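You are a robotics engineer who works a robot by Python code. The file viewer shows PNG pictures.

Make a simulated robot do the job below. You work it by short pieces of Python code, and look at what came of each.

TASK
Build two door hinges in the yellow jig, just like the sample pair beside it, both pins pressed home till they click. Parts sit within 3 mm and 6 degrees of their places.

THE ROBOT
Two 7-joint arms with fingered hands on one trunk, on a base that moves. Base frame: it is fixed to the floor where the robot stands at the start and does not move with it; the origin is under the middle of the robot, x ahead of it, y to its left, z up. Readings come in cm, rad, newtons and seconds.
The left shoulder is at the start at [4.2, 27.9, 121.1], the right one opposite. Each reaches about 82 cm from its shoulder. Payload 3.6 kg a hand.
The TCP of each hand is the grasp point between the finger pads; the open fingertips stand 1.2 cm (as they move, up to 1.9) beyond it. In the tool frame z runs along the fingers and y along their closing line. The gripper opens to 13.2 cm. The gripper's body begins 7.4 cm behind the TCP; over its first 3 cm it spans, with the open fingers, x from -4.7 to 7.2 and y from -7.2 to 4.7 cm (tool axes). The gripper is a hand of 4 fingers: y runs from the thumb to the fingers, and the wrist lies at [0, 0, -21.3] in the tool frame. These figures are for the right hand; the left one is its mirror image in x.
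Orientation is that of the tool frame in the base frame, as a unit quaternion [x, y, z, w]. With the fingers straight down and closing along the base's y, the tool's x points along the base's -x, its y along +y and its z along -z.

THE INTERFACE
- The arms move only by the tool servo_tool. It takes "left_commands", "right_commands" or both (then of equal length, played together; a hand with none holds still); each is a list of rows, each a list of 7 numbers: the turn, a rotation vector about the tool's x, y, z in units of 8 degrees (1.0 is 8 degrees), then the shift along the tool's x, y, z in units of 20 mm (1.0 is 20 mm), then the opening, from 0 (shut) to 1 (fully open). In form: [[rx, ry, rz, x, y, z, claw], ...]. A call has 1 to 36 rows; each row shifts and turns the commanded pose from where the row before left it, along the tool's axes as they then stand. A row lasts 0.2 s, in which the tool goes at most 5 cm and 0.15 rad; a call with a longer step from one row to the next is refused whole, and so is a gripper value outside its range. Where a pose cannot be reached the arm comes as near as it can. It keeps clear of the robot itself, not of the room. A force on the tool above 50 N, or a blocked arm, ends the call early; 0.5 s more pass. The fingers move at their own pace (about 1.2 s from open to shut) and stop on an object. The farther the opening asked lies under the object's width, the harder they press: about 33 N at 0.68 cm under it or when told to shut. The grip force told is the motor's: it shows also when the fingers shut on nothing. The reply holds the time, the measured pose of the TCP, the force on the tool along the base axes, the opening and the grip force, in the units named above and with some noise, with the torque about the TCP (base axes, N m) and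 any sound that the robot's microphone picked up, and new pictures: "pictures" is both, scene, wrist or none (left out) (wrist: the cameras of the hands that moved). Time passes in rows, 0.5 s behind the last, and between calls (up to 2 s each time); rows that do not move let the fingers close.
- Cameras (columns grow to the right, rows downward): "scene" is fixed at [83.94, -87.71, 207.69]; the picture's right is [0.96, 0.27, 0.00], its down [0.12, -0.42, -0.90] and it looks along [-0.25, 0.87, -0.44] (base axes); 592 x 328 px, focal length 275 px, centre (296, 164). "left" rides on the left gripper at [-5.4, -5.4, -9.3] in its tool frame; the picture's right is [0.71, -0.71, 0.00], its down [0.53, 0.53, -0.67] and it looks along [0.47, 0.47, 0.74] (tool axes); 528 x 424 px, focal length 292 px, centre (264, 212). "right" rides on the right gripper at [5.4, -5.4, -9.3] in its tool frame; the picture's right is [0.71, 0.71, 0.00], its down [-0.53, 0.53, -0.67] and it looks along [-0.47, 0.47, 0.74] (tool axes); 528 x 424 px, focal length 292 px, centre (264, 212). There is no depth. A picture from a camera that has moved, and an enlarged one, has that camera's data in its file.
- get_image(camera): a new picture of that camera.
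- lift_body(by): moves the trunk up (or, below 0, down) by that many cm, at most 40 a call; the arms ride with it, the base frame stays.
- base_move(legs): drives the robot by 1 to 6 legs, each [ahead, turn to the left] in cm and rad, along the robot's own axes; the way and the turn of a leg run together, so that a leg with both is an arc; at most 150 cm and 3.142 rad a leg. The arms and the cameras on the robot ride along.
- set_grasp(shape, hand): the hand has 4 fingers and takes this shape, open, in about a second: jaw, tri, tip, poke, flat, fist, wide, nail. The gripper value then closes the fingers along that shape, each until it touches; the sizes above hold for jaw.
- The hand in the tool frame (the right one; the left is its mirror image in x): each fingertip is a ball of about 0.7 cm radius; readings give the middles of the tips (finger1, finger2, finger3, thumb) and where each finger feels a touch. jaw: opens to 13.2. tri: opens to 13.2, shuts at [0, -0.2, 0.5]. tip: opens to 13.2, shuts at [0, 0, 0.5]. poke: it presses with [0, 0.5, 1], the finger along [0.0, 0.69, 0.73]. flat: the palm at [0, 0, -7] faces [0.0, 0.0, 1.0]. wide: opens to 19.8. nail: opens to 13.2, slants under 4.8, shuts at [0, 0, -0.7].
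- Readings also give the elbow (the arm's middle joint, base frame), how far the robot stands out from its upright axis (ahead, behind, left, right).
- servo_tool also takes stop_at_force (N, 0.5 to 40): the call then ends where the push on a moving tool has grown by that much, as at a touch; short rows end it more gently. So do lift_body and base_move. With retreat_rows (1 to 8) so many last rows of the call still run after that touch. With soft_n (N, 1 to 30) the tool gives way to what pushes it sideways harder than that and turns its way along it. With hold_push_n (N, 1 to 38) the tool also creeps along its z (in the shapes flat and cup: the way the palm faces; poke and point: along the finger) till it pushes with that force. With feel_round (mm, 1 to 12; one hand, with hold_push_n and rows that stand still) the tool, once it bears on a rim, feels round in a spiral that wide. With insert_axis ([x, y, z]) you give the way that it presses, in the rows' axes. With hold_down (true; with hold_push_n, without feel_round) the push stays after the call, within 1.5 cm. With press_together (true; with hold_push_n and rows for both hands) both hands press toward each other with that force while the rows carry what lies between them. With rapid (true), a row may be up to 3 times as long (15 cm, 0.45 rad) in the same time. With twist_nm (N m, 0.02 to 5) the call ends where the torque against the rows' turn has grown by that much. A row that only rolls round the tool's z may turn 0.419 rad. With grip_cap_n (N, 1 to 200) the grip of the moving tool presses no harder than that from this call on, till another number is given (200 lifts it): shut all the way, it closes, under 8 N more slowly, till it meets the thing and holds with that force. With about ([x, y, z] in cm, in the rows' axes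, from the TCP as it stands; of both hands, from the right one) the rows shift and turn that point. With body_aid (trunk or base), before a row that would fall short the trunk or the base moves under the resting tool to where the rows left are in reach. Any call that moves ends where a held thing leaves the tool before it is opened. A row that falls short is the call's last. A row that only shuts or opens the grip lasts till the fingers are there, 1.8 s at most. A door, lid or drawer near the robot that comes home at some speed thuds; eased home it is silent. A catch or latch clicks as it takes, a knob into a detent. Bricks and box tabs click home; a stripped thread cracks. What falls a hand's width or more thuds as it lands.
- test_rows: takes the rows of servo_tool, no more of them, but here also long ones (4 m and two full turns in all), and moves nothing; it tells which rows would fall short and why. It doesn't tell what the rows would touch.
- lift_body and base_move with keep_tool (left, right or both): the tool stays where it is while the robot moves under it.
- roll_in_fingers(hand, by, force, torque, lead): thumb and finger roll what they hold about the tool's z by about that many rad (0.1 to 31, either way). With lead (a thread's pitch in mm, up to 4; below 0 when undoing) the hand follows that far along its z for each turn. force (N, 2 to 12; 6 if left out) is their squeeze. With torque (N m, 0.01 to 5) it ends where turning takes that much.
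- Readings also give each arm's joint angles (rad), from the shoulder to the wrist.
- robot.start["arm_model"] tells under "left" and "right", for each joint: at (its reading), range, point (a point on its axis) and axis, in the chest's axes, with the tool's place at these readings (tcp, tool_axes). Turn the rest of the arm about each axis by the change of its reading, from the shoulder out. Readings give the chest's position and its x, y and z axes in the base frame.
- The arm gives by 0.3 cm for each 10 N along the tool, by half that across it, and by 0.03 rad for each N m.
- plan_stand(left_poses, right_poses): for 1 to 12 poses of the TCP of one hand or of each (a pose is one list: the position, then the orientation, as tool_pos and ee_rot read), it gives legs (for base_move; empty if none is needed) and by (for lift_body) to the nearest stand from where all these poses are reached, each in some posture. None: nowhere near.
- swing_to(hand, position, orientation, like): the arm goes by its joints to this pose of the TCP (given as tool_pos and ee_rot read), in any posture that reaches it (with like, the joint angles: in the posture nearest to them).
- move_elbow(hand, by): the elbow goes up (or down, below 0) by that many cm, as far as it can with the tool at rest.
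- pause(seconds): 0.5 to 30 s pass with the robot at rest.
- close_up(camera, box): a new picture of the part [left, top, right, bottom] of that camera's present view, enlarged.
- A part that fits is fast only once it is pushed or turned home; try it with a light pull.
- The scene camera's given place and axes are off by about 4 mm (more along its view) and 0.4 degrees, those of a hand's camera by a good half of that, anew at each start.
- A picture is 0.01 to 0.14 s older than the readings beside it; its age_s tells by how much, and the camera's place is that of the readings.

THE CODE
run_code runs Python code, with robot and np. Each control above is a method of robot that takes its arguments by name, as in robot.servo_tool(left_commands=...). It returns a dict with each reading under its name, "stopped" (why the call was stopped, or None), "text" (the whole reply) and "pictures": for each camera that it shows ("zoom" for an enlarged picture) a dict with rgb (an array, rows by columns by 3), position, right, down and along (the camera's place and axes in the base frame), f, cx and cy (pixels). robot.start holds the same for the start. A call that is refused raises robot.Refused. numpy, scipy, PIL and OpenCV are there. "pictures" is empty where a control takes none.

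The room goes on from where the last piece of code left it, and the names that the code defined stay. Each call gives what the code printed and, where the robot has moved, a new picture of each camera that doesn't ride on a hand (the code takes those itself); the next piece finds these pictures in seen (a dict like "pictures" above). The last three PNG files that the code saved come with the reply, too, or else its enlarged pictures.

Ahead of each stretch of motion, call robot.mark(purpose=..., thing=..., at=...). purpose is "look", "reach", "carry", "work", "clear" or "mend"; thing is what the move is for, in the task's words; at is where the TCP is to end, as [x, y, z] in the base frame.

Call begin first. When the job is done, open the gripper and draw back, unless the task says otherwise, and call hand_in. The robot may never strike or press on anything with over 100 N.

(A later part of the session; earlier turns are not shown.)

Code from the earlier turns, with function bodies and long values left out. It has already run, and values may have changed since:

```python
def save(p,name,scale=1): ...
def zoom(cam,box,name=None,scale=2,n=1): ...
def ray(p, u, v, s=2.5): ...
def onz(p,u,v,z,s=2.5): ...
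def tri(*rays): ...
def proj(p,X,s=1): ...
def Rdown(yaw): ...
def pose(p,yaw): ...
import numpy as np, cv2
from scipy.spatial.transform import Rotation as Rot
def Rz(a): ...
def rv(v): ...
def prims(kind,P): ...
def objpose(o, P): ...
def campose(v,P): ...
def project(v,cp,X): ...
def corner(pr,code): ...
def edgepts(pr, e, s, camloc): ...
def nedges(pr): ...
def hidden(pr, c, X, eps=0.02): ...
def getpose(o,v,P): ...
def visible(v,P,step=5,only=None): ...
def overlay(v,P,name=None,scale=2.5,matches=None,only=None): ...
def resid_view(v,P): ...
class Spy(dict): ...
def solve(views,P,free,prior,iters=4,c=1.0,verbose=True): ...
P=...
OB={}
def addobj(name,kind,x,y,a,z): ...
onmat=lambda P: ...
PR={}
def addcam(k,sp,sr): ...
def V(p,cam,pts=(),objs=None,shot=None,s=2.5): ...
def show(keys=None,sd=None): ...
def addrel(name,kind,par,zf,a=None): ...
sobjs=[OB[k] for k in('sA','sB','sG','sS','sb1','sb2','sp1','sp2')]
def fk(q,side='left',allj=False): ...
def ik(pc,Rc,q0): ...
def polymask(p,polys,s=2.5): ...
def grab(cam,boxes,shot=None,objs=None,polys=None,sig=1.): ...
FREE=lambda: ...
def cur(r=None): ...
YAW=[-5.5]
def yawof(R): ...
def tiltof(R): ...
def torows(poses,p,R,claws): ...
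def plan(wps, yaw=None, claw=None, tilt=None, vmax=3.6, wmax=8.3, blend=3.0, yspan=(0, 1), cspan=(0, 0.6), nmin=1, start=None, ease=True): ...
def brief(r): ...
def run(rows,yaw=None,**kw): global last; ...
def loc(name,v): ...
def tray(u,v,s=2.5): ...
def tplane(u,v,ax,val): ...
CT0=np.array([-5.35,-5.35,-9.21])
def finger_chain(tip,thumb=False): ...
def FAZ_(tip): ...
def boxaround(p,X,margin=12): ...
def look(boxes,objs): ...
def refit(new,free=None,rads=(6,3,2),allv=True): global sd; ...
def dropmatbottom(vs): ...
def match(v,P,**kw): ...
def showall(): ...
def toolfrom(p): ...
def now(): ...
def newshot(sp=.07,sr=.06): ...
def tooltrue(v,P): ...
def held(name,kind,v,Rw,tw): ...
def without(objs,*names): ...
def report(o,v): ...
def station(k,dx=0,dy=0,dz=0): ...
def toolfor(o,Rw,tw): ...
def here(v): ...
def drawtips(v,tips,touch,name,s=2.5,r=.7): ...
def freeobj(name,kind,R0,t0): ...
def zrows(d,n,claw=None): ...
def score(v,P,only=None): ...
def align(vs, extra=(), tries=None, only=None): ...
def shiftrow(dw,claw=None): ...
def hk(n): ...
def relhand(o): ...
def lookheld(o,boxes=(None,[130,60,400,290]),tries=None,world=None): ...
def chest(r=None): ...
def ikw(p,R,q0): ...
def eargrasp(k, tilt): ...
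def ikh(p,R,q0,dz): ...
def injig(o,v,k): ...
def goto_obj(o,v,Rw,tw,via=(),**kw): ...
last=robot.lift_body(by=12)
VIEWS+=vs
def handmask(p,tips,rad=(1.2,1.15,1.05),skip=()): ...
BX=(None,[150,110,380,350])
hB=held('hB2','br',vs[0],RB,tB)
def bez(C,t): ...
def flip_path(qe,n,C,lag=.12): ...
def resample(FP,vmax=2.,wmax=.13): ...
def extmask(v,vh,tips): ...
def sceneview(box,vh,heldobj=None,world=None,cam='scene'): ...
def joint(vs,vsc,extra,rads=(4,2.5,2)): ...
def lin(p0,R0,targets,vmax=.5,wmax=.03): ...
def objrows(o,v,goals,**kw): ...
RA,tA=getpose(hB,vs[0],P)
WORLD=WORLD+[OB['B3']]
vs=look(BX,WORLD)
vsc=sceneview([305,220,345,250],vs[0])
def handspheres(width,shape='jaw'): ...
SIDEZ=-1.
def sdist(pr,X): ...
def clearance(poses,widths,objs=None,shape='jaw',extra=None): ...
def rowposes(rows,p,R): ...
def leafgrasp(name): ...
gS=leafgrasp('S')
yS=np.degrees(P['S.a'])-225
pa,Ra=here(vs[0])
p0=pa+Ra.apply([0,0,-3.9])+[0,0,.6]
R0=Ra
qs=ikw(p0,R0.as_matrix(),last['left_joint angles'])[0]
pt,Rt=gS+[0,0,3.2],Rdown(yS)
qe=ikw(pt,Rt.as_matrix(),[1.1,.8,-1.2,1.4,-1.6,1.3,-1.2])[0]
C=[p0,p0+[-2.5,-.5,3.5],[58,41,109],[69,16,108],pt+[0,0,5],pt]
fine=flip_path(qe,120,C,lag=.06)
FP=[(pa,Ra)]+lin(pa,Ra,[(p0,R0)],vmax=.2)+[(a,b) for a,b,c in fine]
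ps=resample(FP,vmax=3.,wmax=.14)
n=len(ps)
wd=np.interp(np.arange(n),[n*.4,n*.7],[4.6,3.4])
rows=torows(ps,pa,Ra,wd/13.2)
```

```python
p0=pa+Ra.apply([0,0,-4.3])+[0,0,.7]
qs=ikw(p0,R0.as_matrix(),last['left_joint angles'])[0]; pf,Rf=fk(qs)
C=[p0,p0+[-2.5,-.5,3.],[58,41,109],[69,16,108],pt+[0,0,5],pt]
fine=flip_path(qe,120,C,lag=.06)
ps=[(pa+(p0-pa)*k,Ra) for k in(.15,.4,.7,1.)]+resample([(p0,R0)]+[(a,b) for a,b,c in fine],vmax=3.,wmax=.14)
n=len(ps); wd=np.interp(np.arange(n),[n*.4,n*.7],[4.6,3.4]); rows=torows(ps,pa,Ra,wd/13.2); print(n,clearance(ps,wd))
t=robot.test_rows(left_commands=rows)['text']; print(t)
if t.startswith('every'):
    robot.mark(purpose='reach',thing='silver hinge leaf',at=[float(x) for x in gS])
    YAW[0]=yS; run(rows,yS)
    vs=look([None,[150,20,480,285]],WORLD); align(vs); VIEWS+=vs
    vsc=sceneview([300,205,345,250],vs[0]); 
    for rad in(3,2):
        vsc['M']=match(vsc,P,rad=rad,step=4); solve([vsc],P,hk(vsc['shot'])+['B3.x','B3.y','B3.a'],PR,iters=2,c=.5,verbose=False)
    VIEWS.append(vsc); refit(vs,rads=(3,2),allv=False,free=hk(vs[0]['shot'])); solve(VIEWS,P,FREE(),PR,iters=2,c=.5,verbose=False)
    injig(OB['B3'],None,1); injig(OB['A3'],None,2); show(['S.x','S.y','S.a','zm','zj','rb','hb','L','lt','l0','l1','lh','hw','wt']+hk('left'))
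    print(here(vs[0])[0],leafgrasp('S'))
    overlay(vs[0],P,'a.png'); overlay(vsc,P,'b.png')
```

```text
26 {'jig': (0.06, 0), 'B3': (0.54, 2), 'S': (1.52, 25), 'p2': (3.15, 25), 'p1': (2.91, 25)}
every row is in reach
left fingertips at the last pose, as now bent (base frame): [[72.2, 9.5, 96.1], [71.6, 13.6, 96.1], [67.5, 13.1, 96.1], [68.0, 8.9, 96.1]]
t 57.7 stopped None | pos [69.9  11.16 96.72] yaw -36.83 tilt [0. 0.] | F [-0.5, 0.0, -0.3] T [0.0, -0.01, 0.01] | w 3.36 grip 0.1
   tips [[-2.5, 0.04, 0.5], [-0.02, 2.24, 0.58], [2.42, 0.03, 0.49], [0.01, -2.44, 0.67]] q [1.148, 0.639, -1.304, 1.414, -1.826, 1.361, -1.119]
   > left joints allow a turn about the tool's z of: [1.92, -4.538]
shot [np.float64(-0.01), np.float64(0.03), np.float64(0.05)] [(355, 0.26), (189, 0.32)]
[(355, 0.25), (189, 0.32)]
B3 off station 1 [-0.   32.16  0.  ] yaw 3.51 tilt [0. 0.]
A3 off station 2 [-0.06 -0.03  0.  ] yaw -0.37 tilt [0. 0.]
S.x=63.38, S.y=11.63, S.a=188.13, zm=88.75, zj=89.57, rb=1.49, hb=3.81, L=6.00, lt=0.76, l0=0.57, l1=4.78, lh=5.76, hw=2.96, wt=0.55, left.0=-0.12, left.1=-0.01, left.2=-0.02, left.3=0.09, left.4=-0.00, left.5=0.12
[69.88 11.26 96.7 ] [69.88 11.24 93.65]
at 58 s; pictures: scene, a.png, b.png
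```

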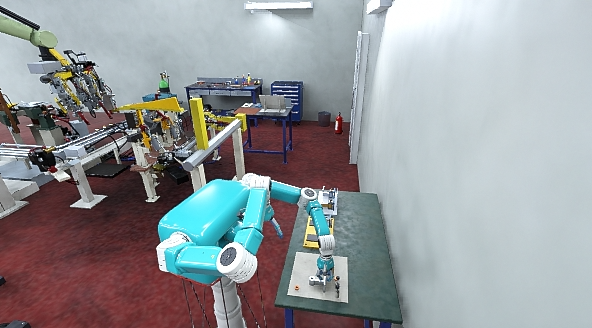

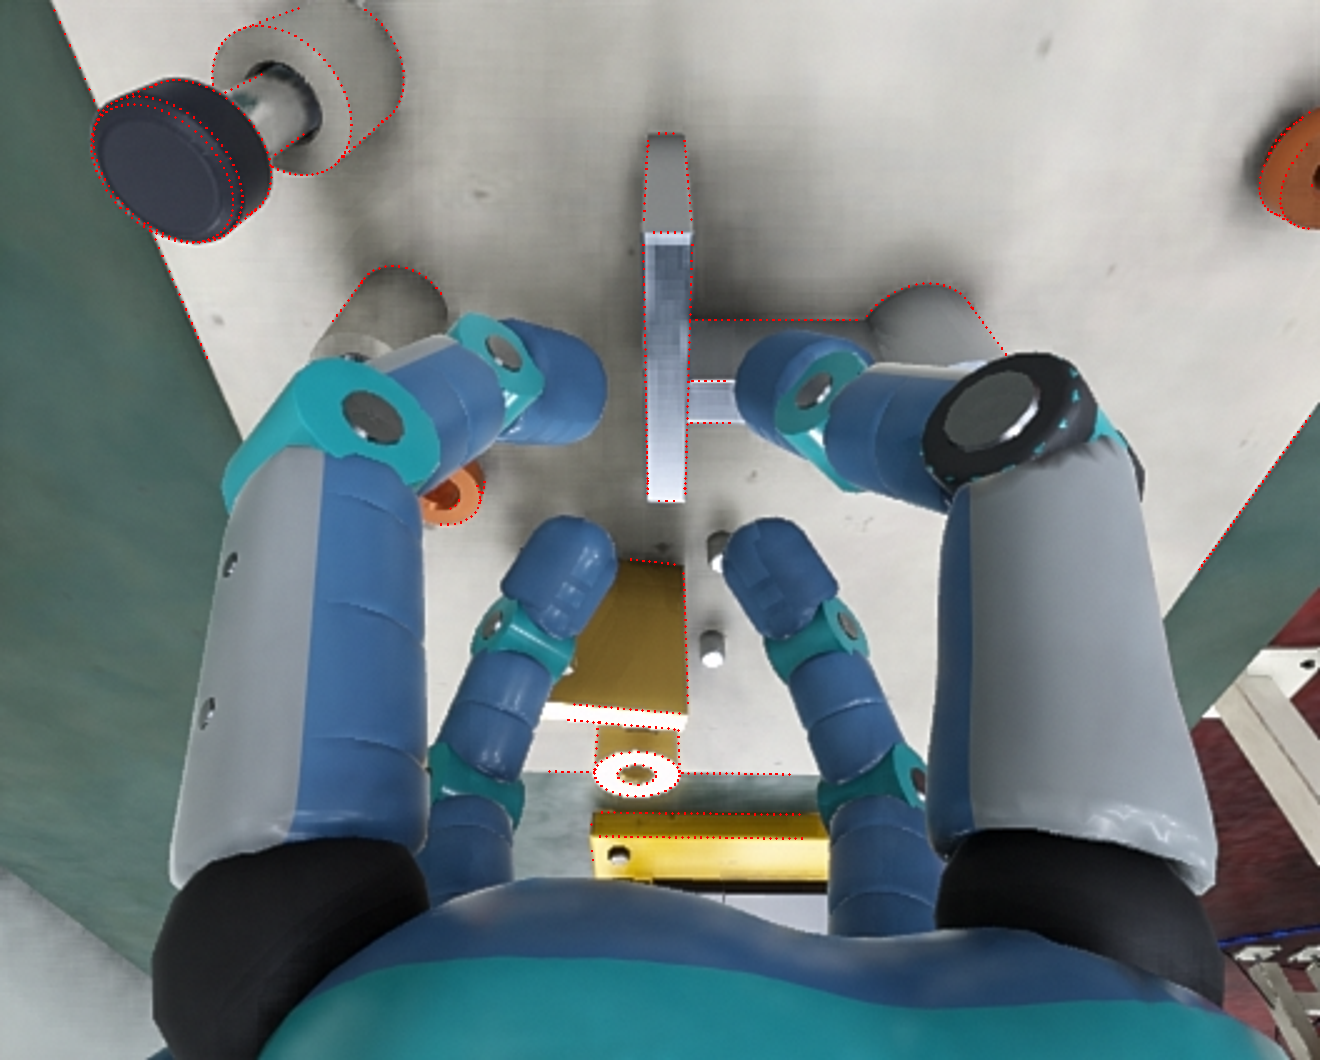

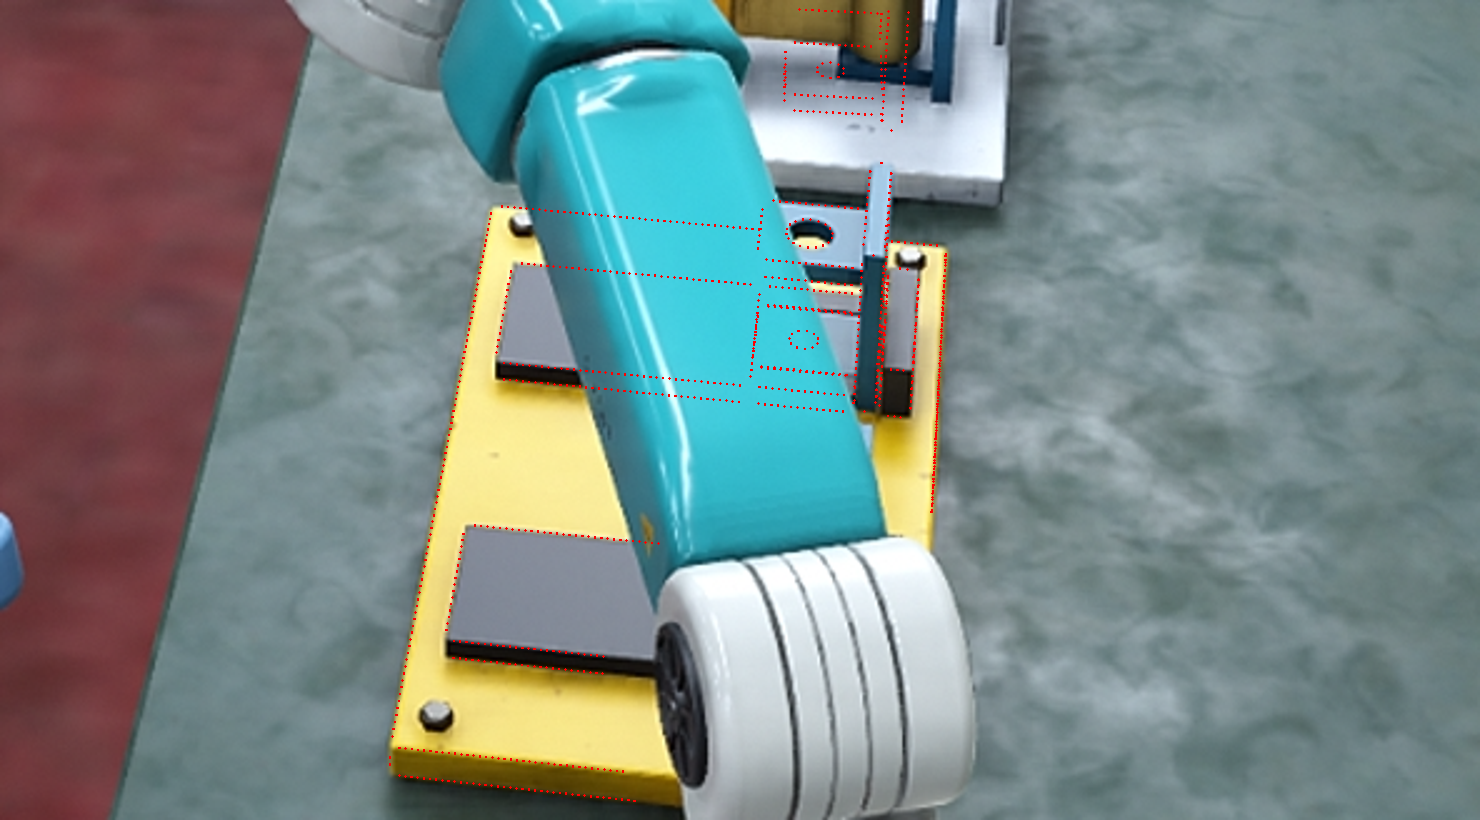

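```python
VIEWS.pop(); X=station(1,dx=-.08,dy=.02)[1]; P['B3.x'],P['B3.y'],P['B3.a']=X[0],X[1],P['jig.a']
for k in('B3.x','B3.y'): PR[k]=(P[k],.1)
PR['B3.a']=(P['B3.a'],.02)
solve(VIEWS,P,FREE(),PR,iters=2,c=.5,verbose=False)
gS=leafgrasp('S'); yS=np.degrees(P['S.a'])-225
rows,y=plan([gS],yaw=yS,vmax=1.,start=here(vs[0])); print(clearance(rowposes(rows,*here(vs[0])),[3.4]*len(rows)))
run(rows,y)
run([[0,0,0,0,0,0,0.]],grip_cap_n=20)
WORLD=without(WORLD,'S'); BX=(None,[200,60,440,252])
vs=look(BX,WORLD); hS=held('hS','silver',vs[0],*objpose(OB['S'],P))
for v in vs: v['objs'].append(hS)
align(vs,hk('hS')); report(hS,vs[0]); report(OB['S'],None); print(relhand(hS)); overlay(vs[1],P,'a.png');
```

```text
{'S': (0.57, 4), 'p1': (1.71, 4), 'p2': (2.41, 4), 'h1': (3.09, 4), 'h2': (3.17, 4), 'mat': (3.65, 4)}
t 59.1 stopped None | pos [69.88 11.32 93.42] yaw -36.98 tilt [ 0.07 -0.15] | F [0.1, 0.3, 0.5] T [0.01, -0.03, 0.0] | w 3.36 grip 0.1
   tips [[-2.5, 0.04, 0.5], [-0.02, 2.24, 0.58], [2.42, 0.03, 0.49], [0.01, -2.44, 0.67]] q [1.112, 0.599, -1.33, 1.346, -1.855, 1.311, -1.147]
   > left joints allow a turn about the tool's z of: [1.745, -4.712]
t 61.2 stopped None | pos [69.85 11.28 93.45] yaw -36.98 tilt [ 0.18 -0.18] | F [0.4, 0.8, 0.1] T [-0.01, -0.1, -0.02] | w 1.13 grip 20.1
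   tips [[-1.13, 0.0, 0.49], [0.0, 1.06, 0.49], [1.08, 0.01, 0.4], [0.0, -1.02, 0.43]] q [1.112, 0.6, -1.33, 1.353, -1.857, 1.311, -1.141]
   > left_mean force: [0.3, -0.09, 0.2]
   > left_touch: [[-0.87, -0.32, 0.66], [0.24, 0.94, 0.71], [0.93, 0.36, 0.62], [-0.22, -0.74, 0.4]]
   > left joints allow a turn about the tool's z of: [1.745, -4.712]
shot [np.float64(-0.01), np.float64(0.11), np.float64(-0.05)] [(314, 0.22), (147, 0.35)]
hS at [63.32 11.56 88.79] yaw -172.15 tilt [-0.09 -0.48] | in tool [ 5.41 -3.61  4.76]
S at [63.38 11.63 88.75] yaw -171.88 tilt [0. 0.] | in tool 
(array([ 5.41, -3.61,  4.76]), array([-0.19, -0.44,  0.27]))
at 61 s; pictures: scene, a.png
```

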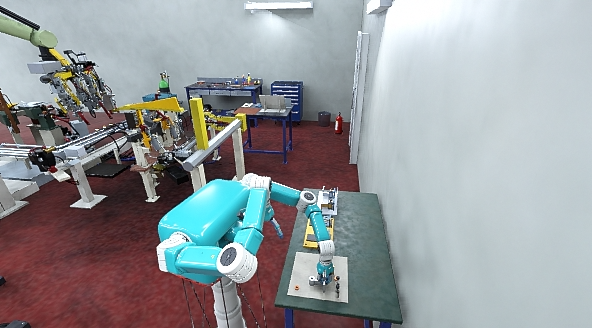

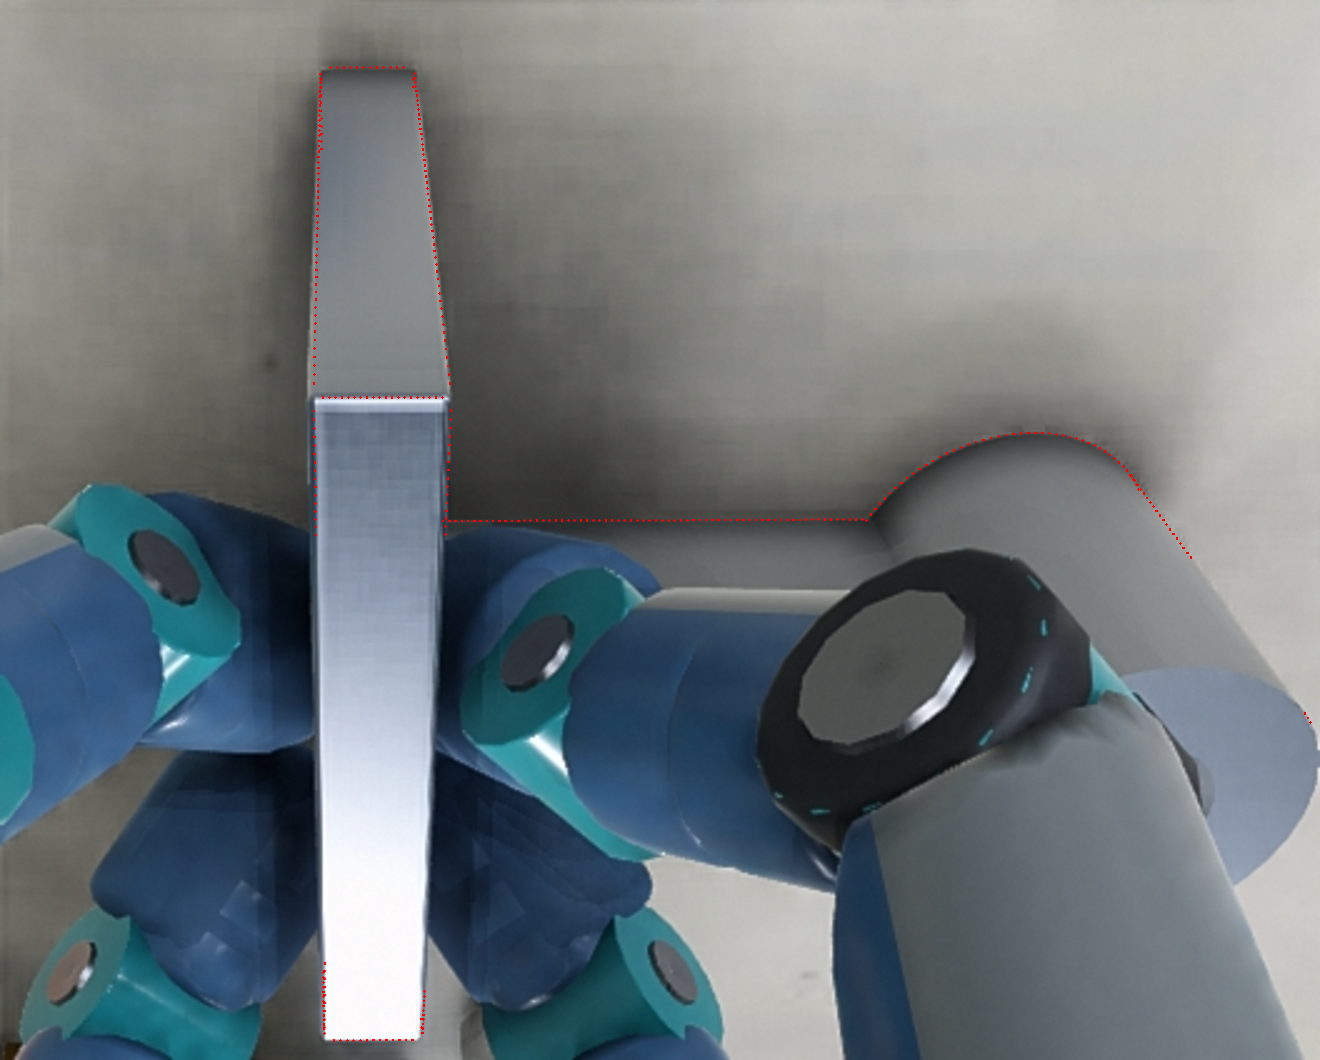

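```python
print(toolfor(hS,*station(2,dz=P['et']))[0])
robot.mark(purpose='carry',thing='silver hinge leaf',at=[float(x) for x in toolfor(hS,*station(2,dz=P['et']))[0]])
grip0={k:P[k] for k in hk('hS')}
run(zrows(-1.2,4)+zrows(0,2))
BX=(None,[225,60,465,252])
vs=lookheld(hS,boxes=BX); overlay(vs[1],P,'a.png');
```

```text
[55.39 60.68 95.05]
t 63.3 stopped None | pos [69.92 11.26 94.78] yaw -36.98 tilt [0. 0.] | F [0.2, -0.1, -4.5] T [0.0, -0.16, 0.0] | w 1.13 grip 20.5
   tips [[-1.13, 0.0, 0.49], [0.0, 1.06, 0.49], [1.08, 0.01, 0.4], [-0.04, -1.14, 0.3]] q [1.126, 0.618, -1.319, 1.377, -1.841, 1.33, -1.136]
   > left_mean force: [0.05, -0.08, -4.79]
   > left_touch: [[-0.96, -0.29, 0.78], [0.26, 0.91, 0.82], [0.97, 0.36, 0.6], [-0.17, -0.85, 0.35]]
   > left joints allow a turn about the tool's z of: [1.745, -4.538]
shot [np.float64(-0.0), np.float64(-0.01), np.float64(0.04)] [(332, 0.24), (170, 0.36)]
hS at [63.44 11.6  89.91] yaw -172.05 tilt [-0.06 -1.54] | in tool [ 5.35 -3.57  4.91]
in hand [ 5.35 -3.57  4.91] [-0.97 -1.28  0.2 ]
at 63 s; pictures: scene, a.png
```

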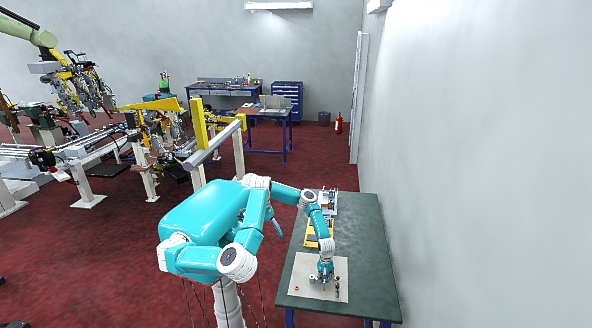

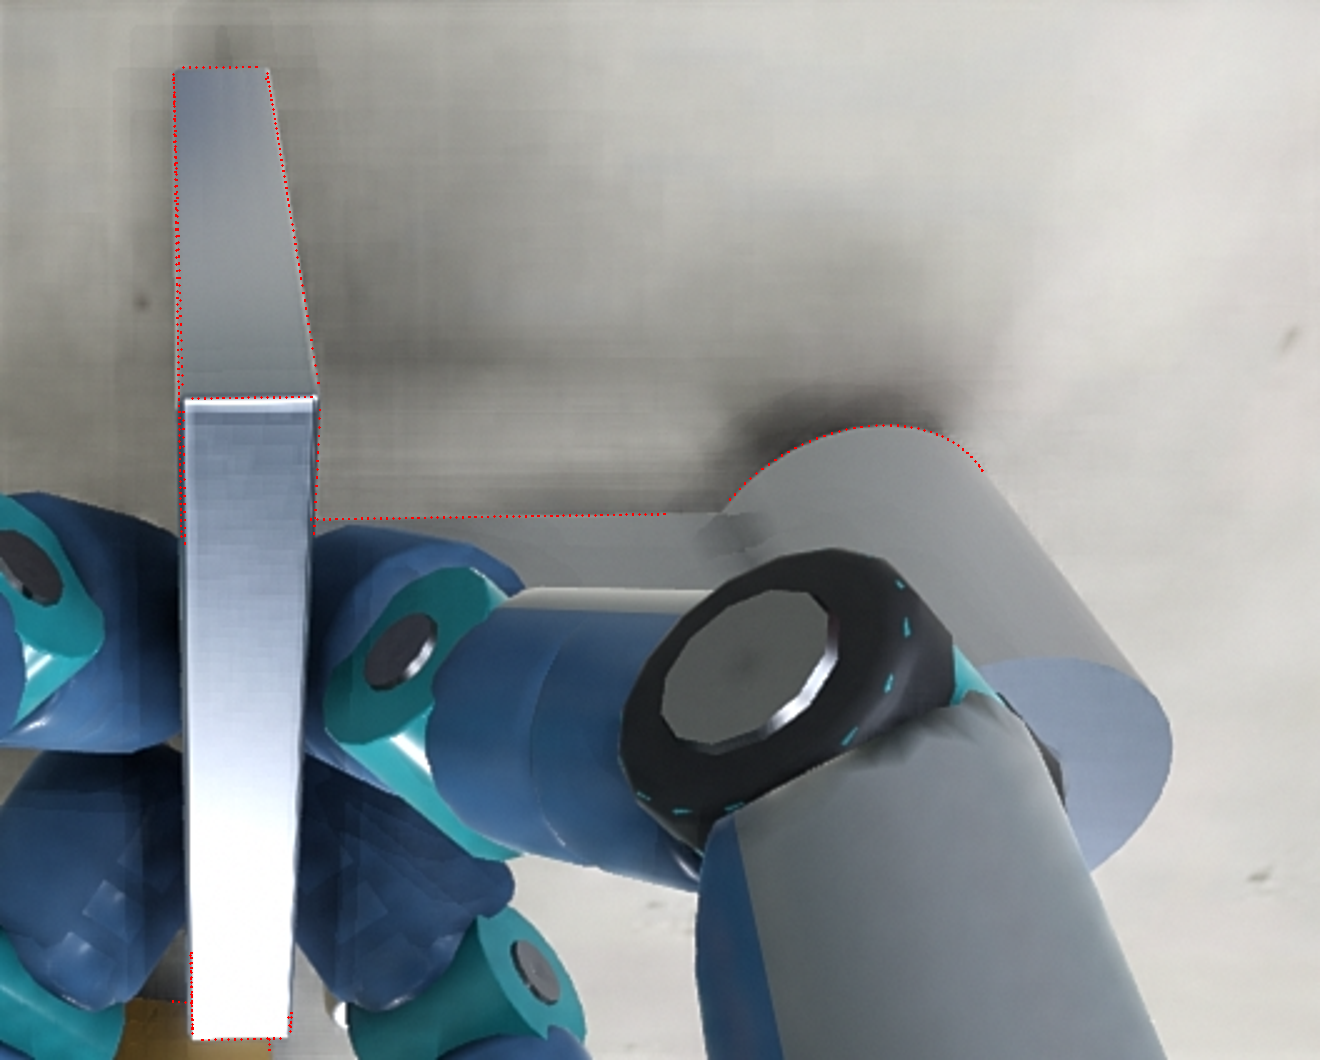

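```python
def leafspheres(o):
    R,t=o['inhand'](P); s=1 if o['kind']=='silver' else -1; S=[]
    for z in(0.3,3.5):
        for a in np.arange(0,6.28,.785): S.append([1.2*np.cos(a),1.2*np.sin(a),z,.3])
    for x in(-2,-3.5,-5): S+=[[x,0,.5,.6],[x,0,2.5,.6]]
    for y_ in(-.2,2,4.4):
        for z in(.4,3,5.4): S.append([-6.4,s*y_,z,.5])
    S=np.array(S); S[:,:3]=S[:,:3]@R.T+t; return S
def seat(name,dx=0,dy=0,dz=0):
    return Rz(P['jig.a']),loc(name,[0,0,P['et']])+Rz(P['jig.a'])@[dx,dy,dz]
p0,R0=here(vs[0]); pt,Rt=toolfor(hS,*seat('A3',dx=-3.9,dz=1.0)); YAW[0]=140; yt=yawof(Rt); tl=tiltof(Rt); YAW[0]=-37; print(pt,yt,np.degrees(tl))
rows,y=plan([p0+[-2,1,6.5],[58,30,101.5],pt+[0,-3,3.5],pt],yaw=yt,tilt=tl*.5,start=(p0,R0),vmax=3.2,yspan=(.1,.9),blend=[3,8,3])
ps=rowposes(rows,p0,R0); print(len(rows),clearance(ps,[.8]*len(ps),extra=leafspheres(hS)))
t=robot.test_rows(left_commands=rows)['text']; print(t)
```

```text
[51.45 60.17 96.07] 142.00048531665607 [-0.04 -1.55 -0.  ]
28 {'mat': (2.27, 0), 'p1': (3.77, 0), 'p2': (3.43, 0), 'G': (3.42, 7), 'B3': (1.34, 21), 'A3': (0.63, 27), 'jig': (0.85, 27)}
every row is in reach
left fingertips at the last pose, as now bent (base frame): [[50.5, 60.9, 95.5], [50.7, 59.4, 95.5], [52.3, 59.6, 95.6], [52.1, 61.1, 95.6]]
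at 63 s; pictures: scene
```

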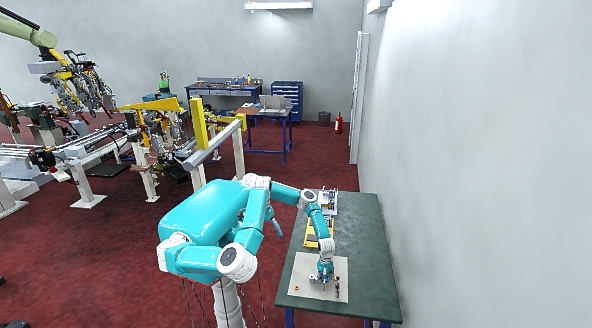

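```python
pt,Rt=toolfor(hS,*seat('A3',dx=-4.0,dz=.9))
rows,y=plan([p0+[-2,1,6.7],[54.5,32,101.8],pt+[0,-3,4],pt],yaw=yt,start=(p0,R0),vmax=3.2,yspan=(.1,.9),blend=[3,8,3])
ps=rowposes(rows,p0,R0); print(len(rows),clearance(ps,[.8]*len(ps),extra=leafspheres(hS)))
t=robot.test_rows(left_commands=rows)['text']; print(t)
if t.startswith('every'):
    run(rows,y)
    BX=(None,[225,40,528,283]); vs=lookheld(hS,boxes=BX)
    vsc=sceneview([300,198,345,234],vs[0],hS); joint(vs,vsc,hk('hS'))
    def inseat(o,v,name):
        R,t=getpose(o,v,P); Rs,ts=seat(name); Rr=Rs.T@R; a=np.arctan2(Rr[1,0],Rr[0,0])
        print(o['name'],'off seat in',name,Rs.T@(t-ts),'yaw %.2f'%np.degrees(a),'tilt',np.degrees(Rot.from_matrix(Rr@Rz(a).T).as_rotvec())[:2])
    inseat(hS,vs[0],'A3'); print(relhand(hS))
    overlay(vs[0],P,'a.png'); overlay(vsc,P,'b.png')
```

```text
28 {'mat': (2.28, 0), 'p1': (3.76, 0), 'p2': (3.43, 0), 'B3': (2.44, 21), 'A3': (0.75, 27), 'jig': (0.69, 27)}
every row is in reach
left fingertips at the last pose, as now bent (base frame): [[50.4, 60.9, 95.5], [50.6, 59.4, 95.5], [52.1, 59.6, 95.5], [51.9, 61.1, 95.5]]
t 70.1 stopped None | pos [51.24 60.23 95.91] yaw 142.08 tilt [-0.03  0.25] | F [-1.0, 0.3, -5.0] T [-0.02, 0.13, 0.02] | w 1.12 grip 19.9
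   tips [[-1.13, 0.0, 0.49], [0.0, 1.06, 0.49], [1.09, -0.04, 0.52], [0.03, -0.95, 0.37]] q [0.387, 1.782, -1.173, 1.641, -1.332, 0.782, 0.918]
   > left_touch: [[-0.88, -0.3, 0.8], [0.32, 0.89, 0.79], [0.91, 0.22, 0.63], [-0.16, -0.81, 0.41]]
   > left joints allow a turn about the tool's z of: [3.84, -2.094]
shot [np.float64(-0.08), np.float64(-0.09), np.float64(0.02)] [(404, 0.36), (628, 0.3)]
hS at [57.61 59.89 91.07] yaw 7.05 tilt [0.62 1.96] | in tool [ 5.29 -3.61  4.92]
in hand [ 5.29 -3.61  4.92] [-0.66 -1.74  0.12]
[(403, 0.35), (626, 0.31), (696, 0.34)]
hS off seat in A3 [-4.25  0.24  0.7 ] yaw 0.14 tilt [0.84 1.88]
(array([ 5.3 , -3.6 ,  4.95]), array([-0.68, -1.73,  0.09]))
at 70 s; pictures: scene, a.png, b.png
```

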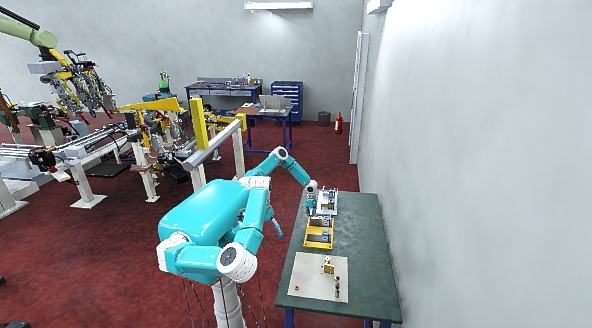

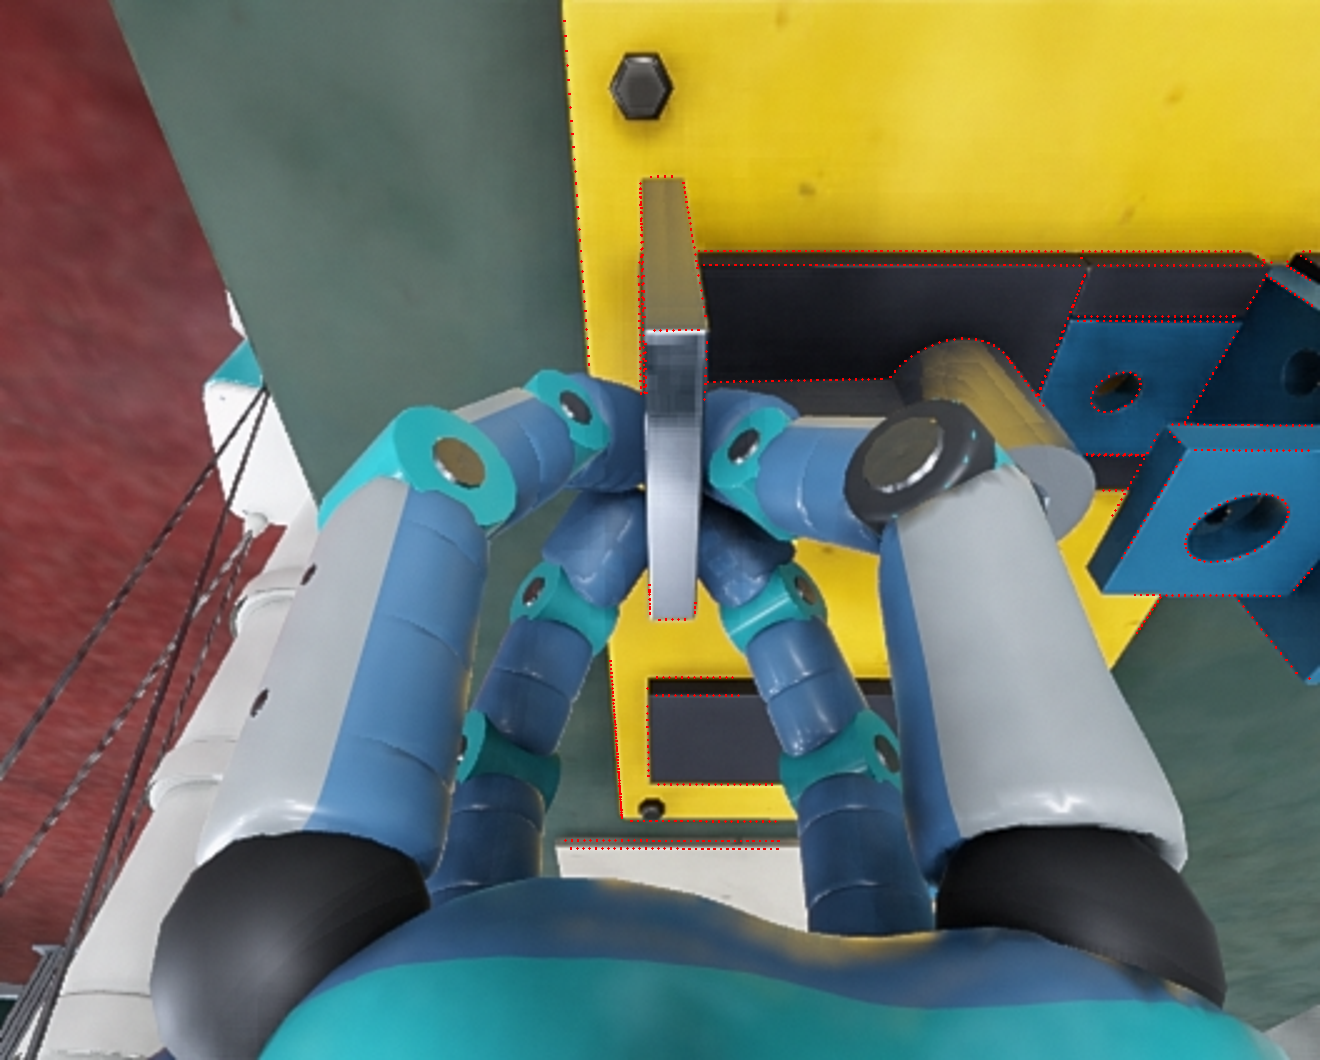

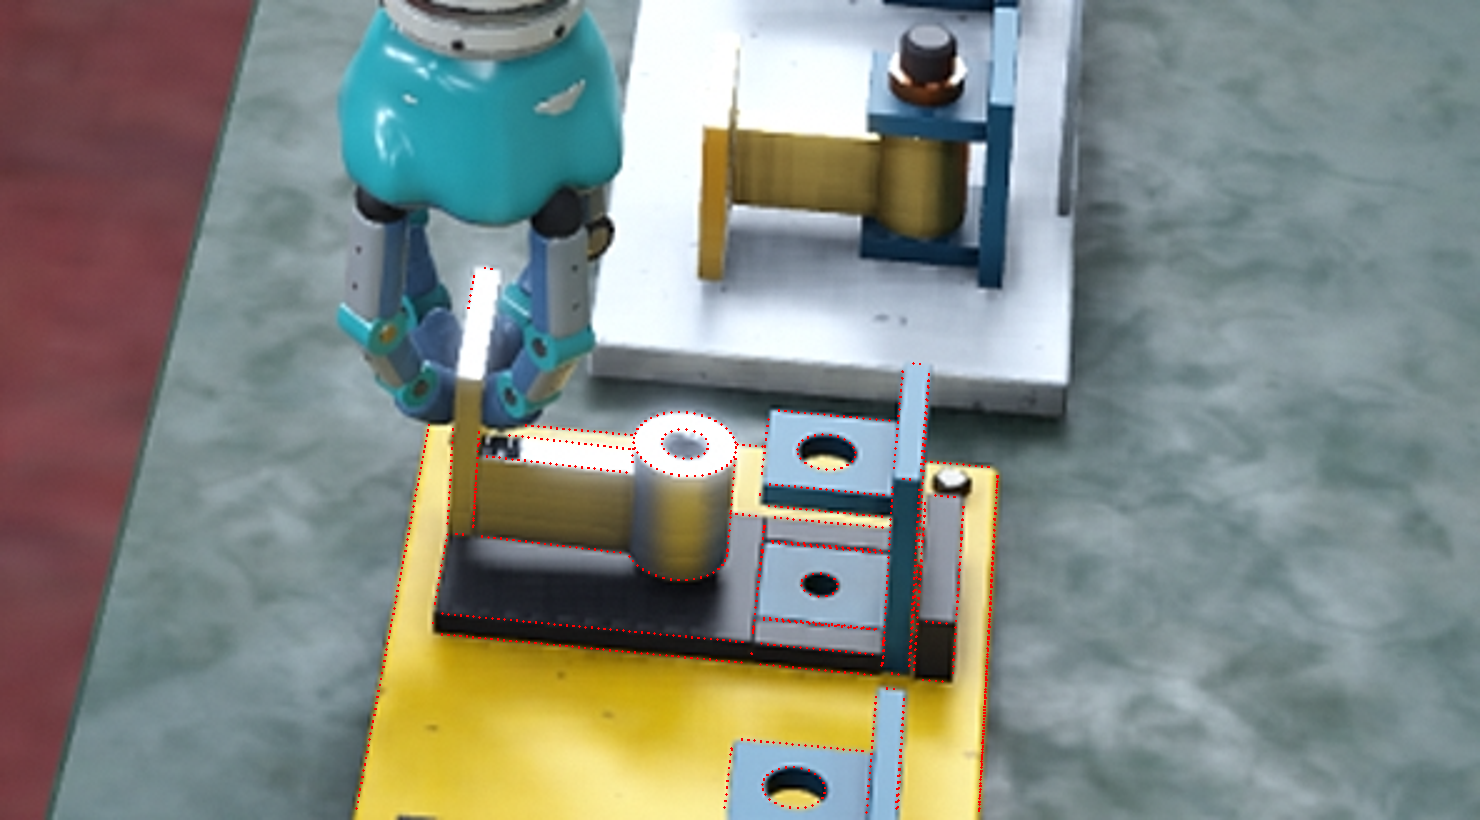

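```python
def keep(vs,*drop):
    for v in vs:
        w=dict(v); w['M']=[E for E in v['M'] if E['o']['name'] not in drop]; VIEWS.append(w)
keep(vs+[vsc],'hS'); solve(VIEWS,P,[k for k in FREE() if not k.startswith('hS')],PR,iters=3,c=.5,verbose=False)
show(['zm','zj','et','eh','jph','jri','jpw','hb']+hk('left')); injig(OB['A3'],None,2); injig(OB['B3'],None,1)
joint(vs,vsc,hk('hS')); inseat(hS,vs[0],'A3')
def pitched(g,deg): return g[0]@rv([0,np.radians(deg),0]),g[1]
rows=objrows(hS,vs[0],[pitched(seat('A3',dx=-3.7,dz=.35),-.6),pitched(seat('A3',dx=-3.65,dz=-.1),-.6)],vmax=.15,wmax=.015)
run(rows,stop_at_force=2.5)
vs=lookheld(hS,boxes=BX); vsc=sceneview([300,198,345,234],vs[0],hS); joint(vs,vsc,hk('hS')); inseat(hS,vs[0],'A3')
overlay(vs[1],P,'a.png'); overlay(vsc,P,'b.png');
```

```text
zm=88.75, zj=89.57, et=0.76, eh=5.56, jph=0.75, jri=1.85, jpw=2.98, hb=3.80, left.0=-0.14, left.1=-0.03, left.2=-0.00, left.3=0.08, left.4=0.01, left.5=0.12
A3 off station 2 [-0.05 -0.03  0.  ] yaw -0.48 tilt [0. 0.]
B3 off station 1 [-0.05  0.01  0.  ] yaw 0.13 tilt [0. 0.]
[(402, 0.31), (625, 0.27), (704, 0.28)]
hS off seat in A3 [-4.25  0.24  0.69] yaw 0.12 tilt [0.82 1.91]
t 72.4 stopped stopped in row 9 (left hand): the force on the tool changed by as much as was asked; the commanded pose now lies on the row's line, as far along as the tool got | pos [51.53 60.03 95.06] yaw 142.04 tilt [-0.38 -2.17] | F [0.6, 1.0, -3.4] T [-0.01, 0.17, -0.03] | w 1.16 grip 20.0
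   tips [[-1.13, 0.0, 0.49], [0.0, 1.06, 0.49], [1.09, -0.04, 0.52], [0.03, -0.95, 0.37]] q [0.367, 1.772, -1.176, 1.639, -1.33, 0.716, 0.909]
   > left_touch: [[-0.87, -0.27, 0.83], [0.2, 0.84, 0.83], [0.86, 0.28, 0.61], [-0.21, -0.79, 0.36]]
   > left joints allow a turn about the tool's z of: [3.84, -2.094]
   > stopped in row 9 (left hand): the force on the tool changed by as much as was asked; the commanded pose now lies on the row's line, as far along as the tool got
shot [np.float64(-0.02), np.float64(-0.01), np.float64(-0.0)] [(402, 0.28), (595, 0.28)]
hS at [58.2  59.72 90.49] yaw 7.19 tilt [ 0.12 -0.62] | in tool [ 5.28 -3.61  4.94]
in hand [ 5.28 -3.61  4.94] [-0.65 -1.54 -0.04]
[(402, 0.29), (594, 0.27), (701, 0.31)]
hS off seat in A3 [-3.7   0.03  0.14] yaw 0.28 tilt [ 0.04 -0.62]
at 72 s; pictures: scene, a.png, b.png
```

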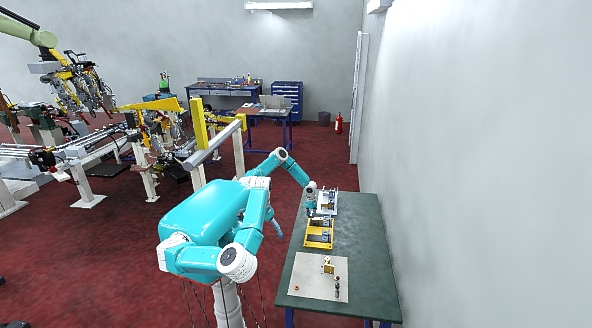

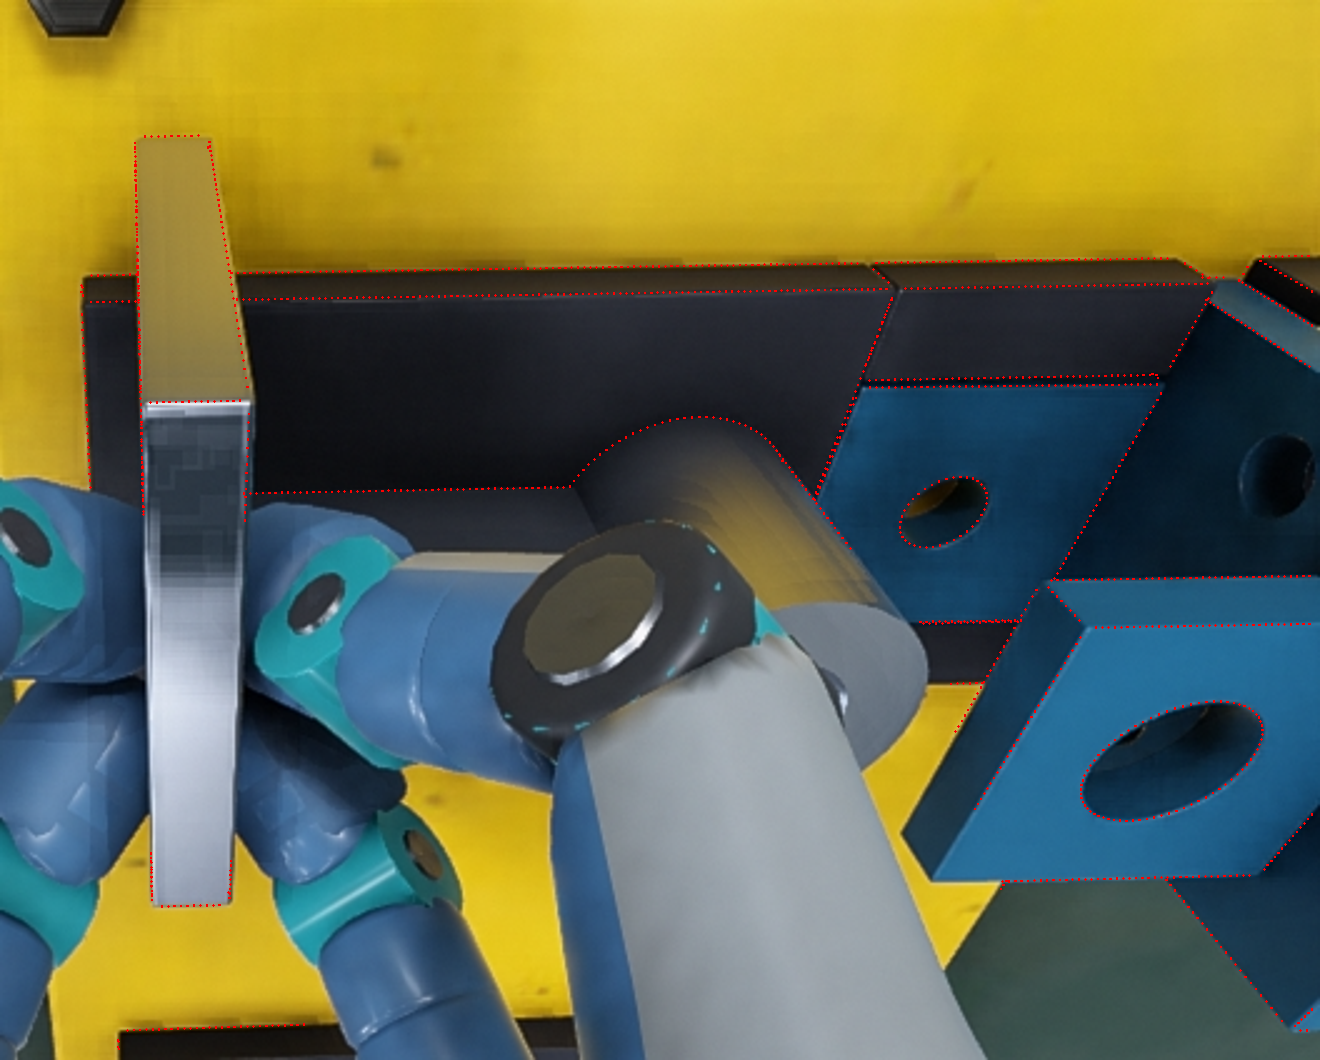

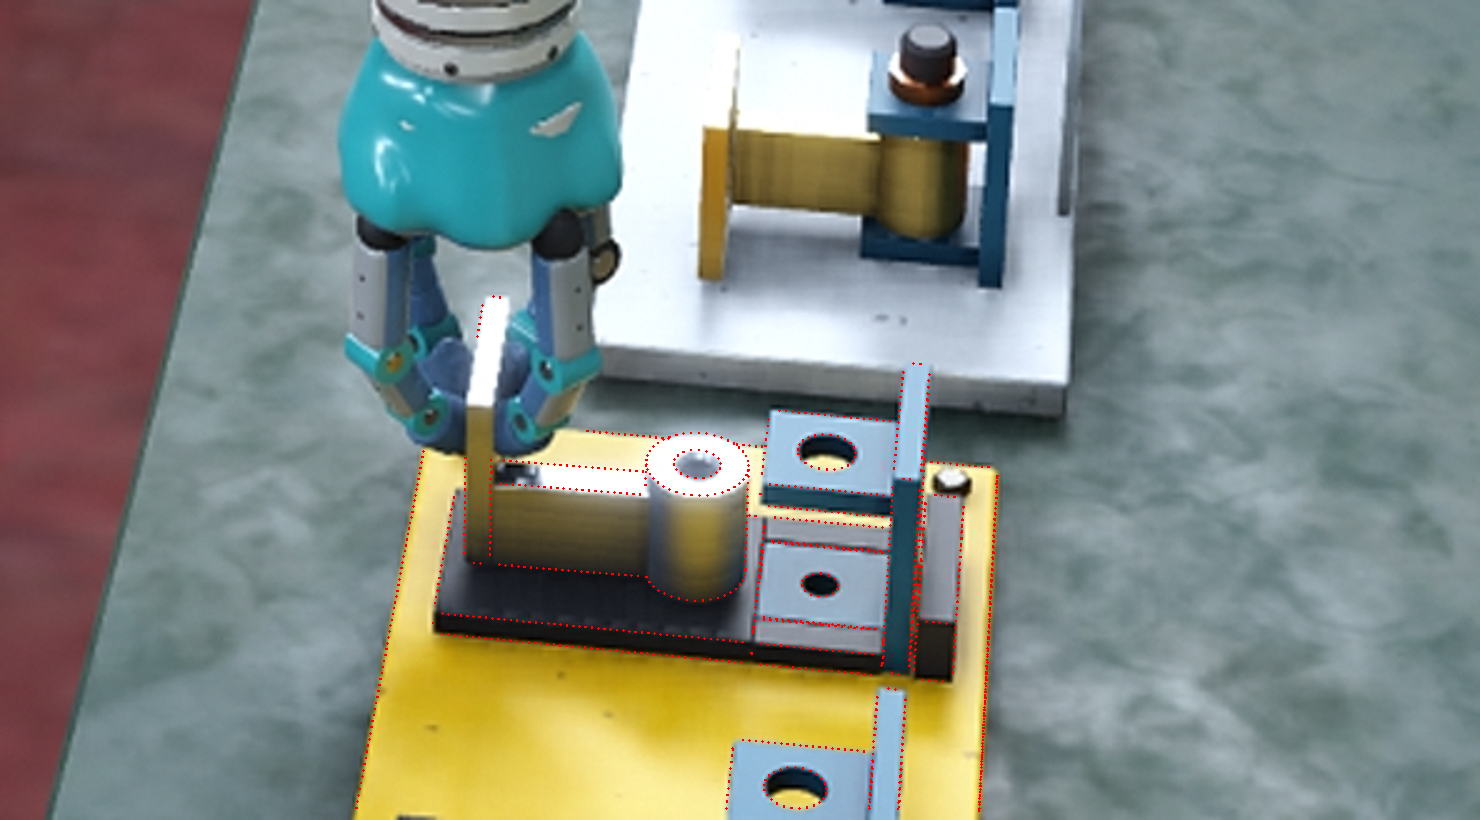

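```python
robot.mark(purpose='work',thing='silver hinge leaf',at=[float(x) for x in toolfor(hS,*seat('A3'))[0]])
rows=objrows(hS,vs[0],[pitched(seat('A3',dx=-3.3,dz=.1),-.4),pitched(seat('A3',dx=0.,dz=.1),-.4)],vmax=.4)
run(rows,stop_at_force=4)
vs=lookheld(hS,boxes=(None,[225,60,490,272])); vsc=sceneview([300,198,345,234],vs[0],hS); joint(vs,vsc,hk('hS')+['A3.x','A3.y','A3.a']); inseat(hS,vs[0],'A3'); injig(OB['A3'],None,2)
overlay(vs[1],P,'a.png'); overlay(vsc,P,'b.png');
```

```text
t 75.1 stopped None | pos [55.53 60.5  95.19] yaw 141.83 tilt [-0.46 -2.02] | F [-0.4, 0.2, -3.5] T [-0.03, 0.18, -0.01] | w 1.16 grip 20.1
   tips [[-1.13, 0.0, 0.49], [0.0, 1.06, 0.49], [1.09, -0.04, 0.52], [0.03, -0.95, 0.37]] q [0.436, 1.677, -1.143, 1.504, -1.339, 0.827, 0.883]
   > left_touch: [[-0.91, -0.29, 0.77], [0.27, 0.88, 0.76], [0.95, 0.23, 0.6], [-0.15, -0.79, 0.33]]
   > left joints allow a turn about the tool's z of: [3.84, -2.094]
shot [np.float64(-0.15), np.float64(-0.08), np.float64(0.01)] [(397, 0.31), (552, 0.36)]
hS at [61.89 60.12 90.46] yaw 6.95 tilt [0.03 0.06] | in tool [ 5.26 -3.58  5.  ]
in hand [ 5.26 -3.58  5.  ] [-1.03 -1.96  0.08]
[(397, 0.25), (544, 0.31), (623, 0.3)]
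hS off seat in A3 [ 0.04 -0.04  0.07] yaw 0.03 tilt [-0.01  0.17]
A3 off station 2 [-0.07 -0.02  0.  ] yaw -0.04 tilt [0. 0.]
at 75 s; pictures: scene, a.png, b.png
```

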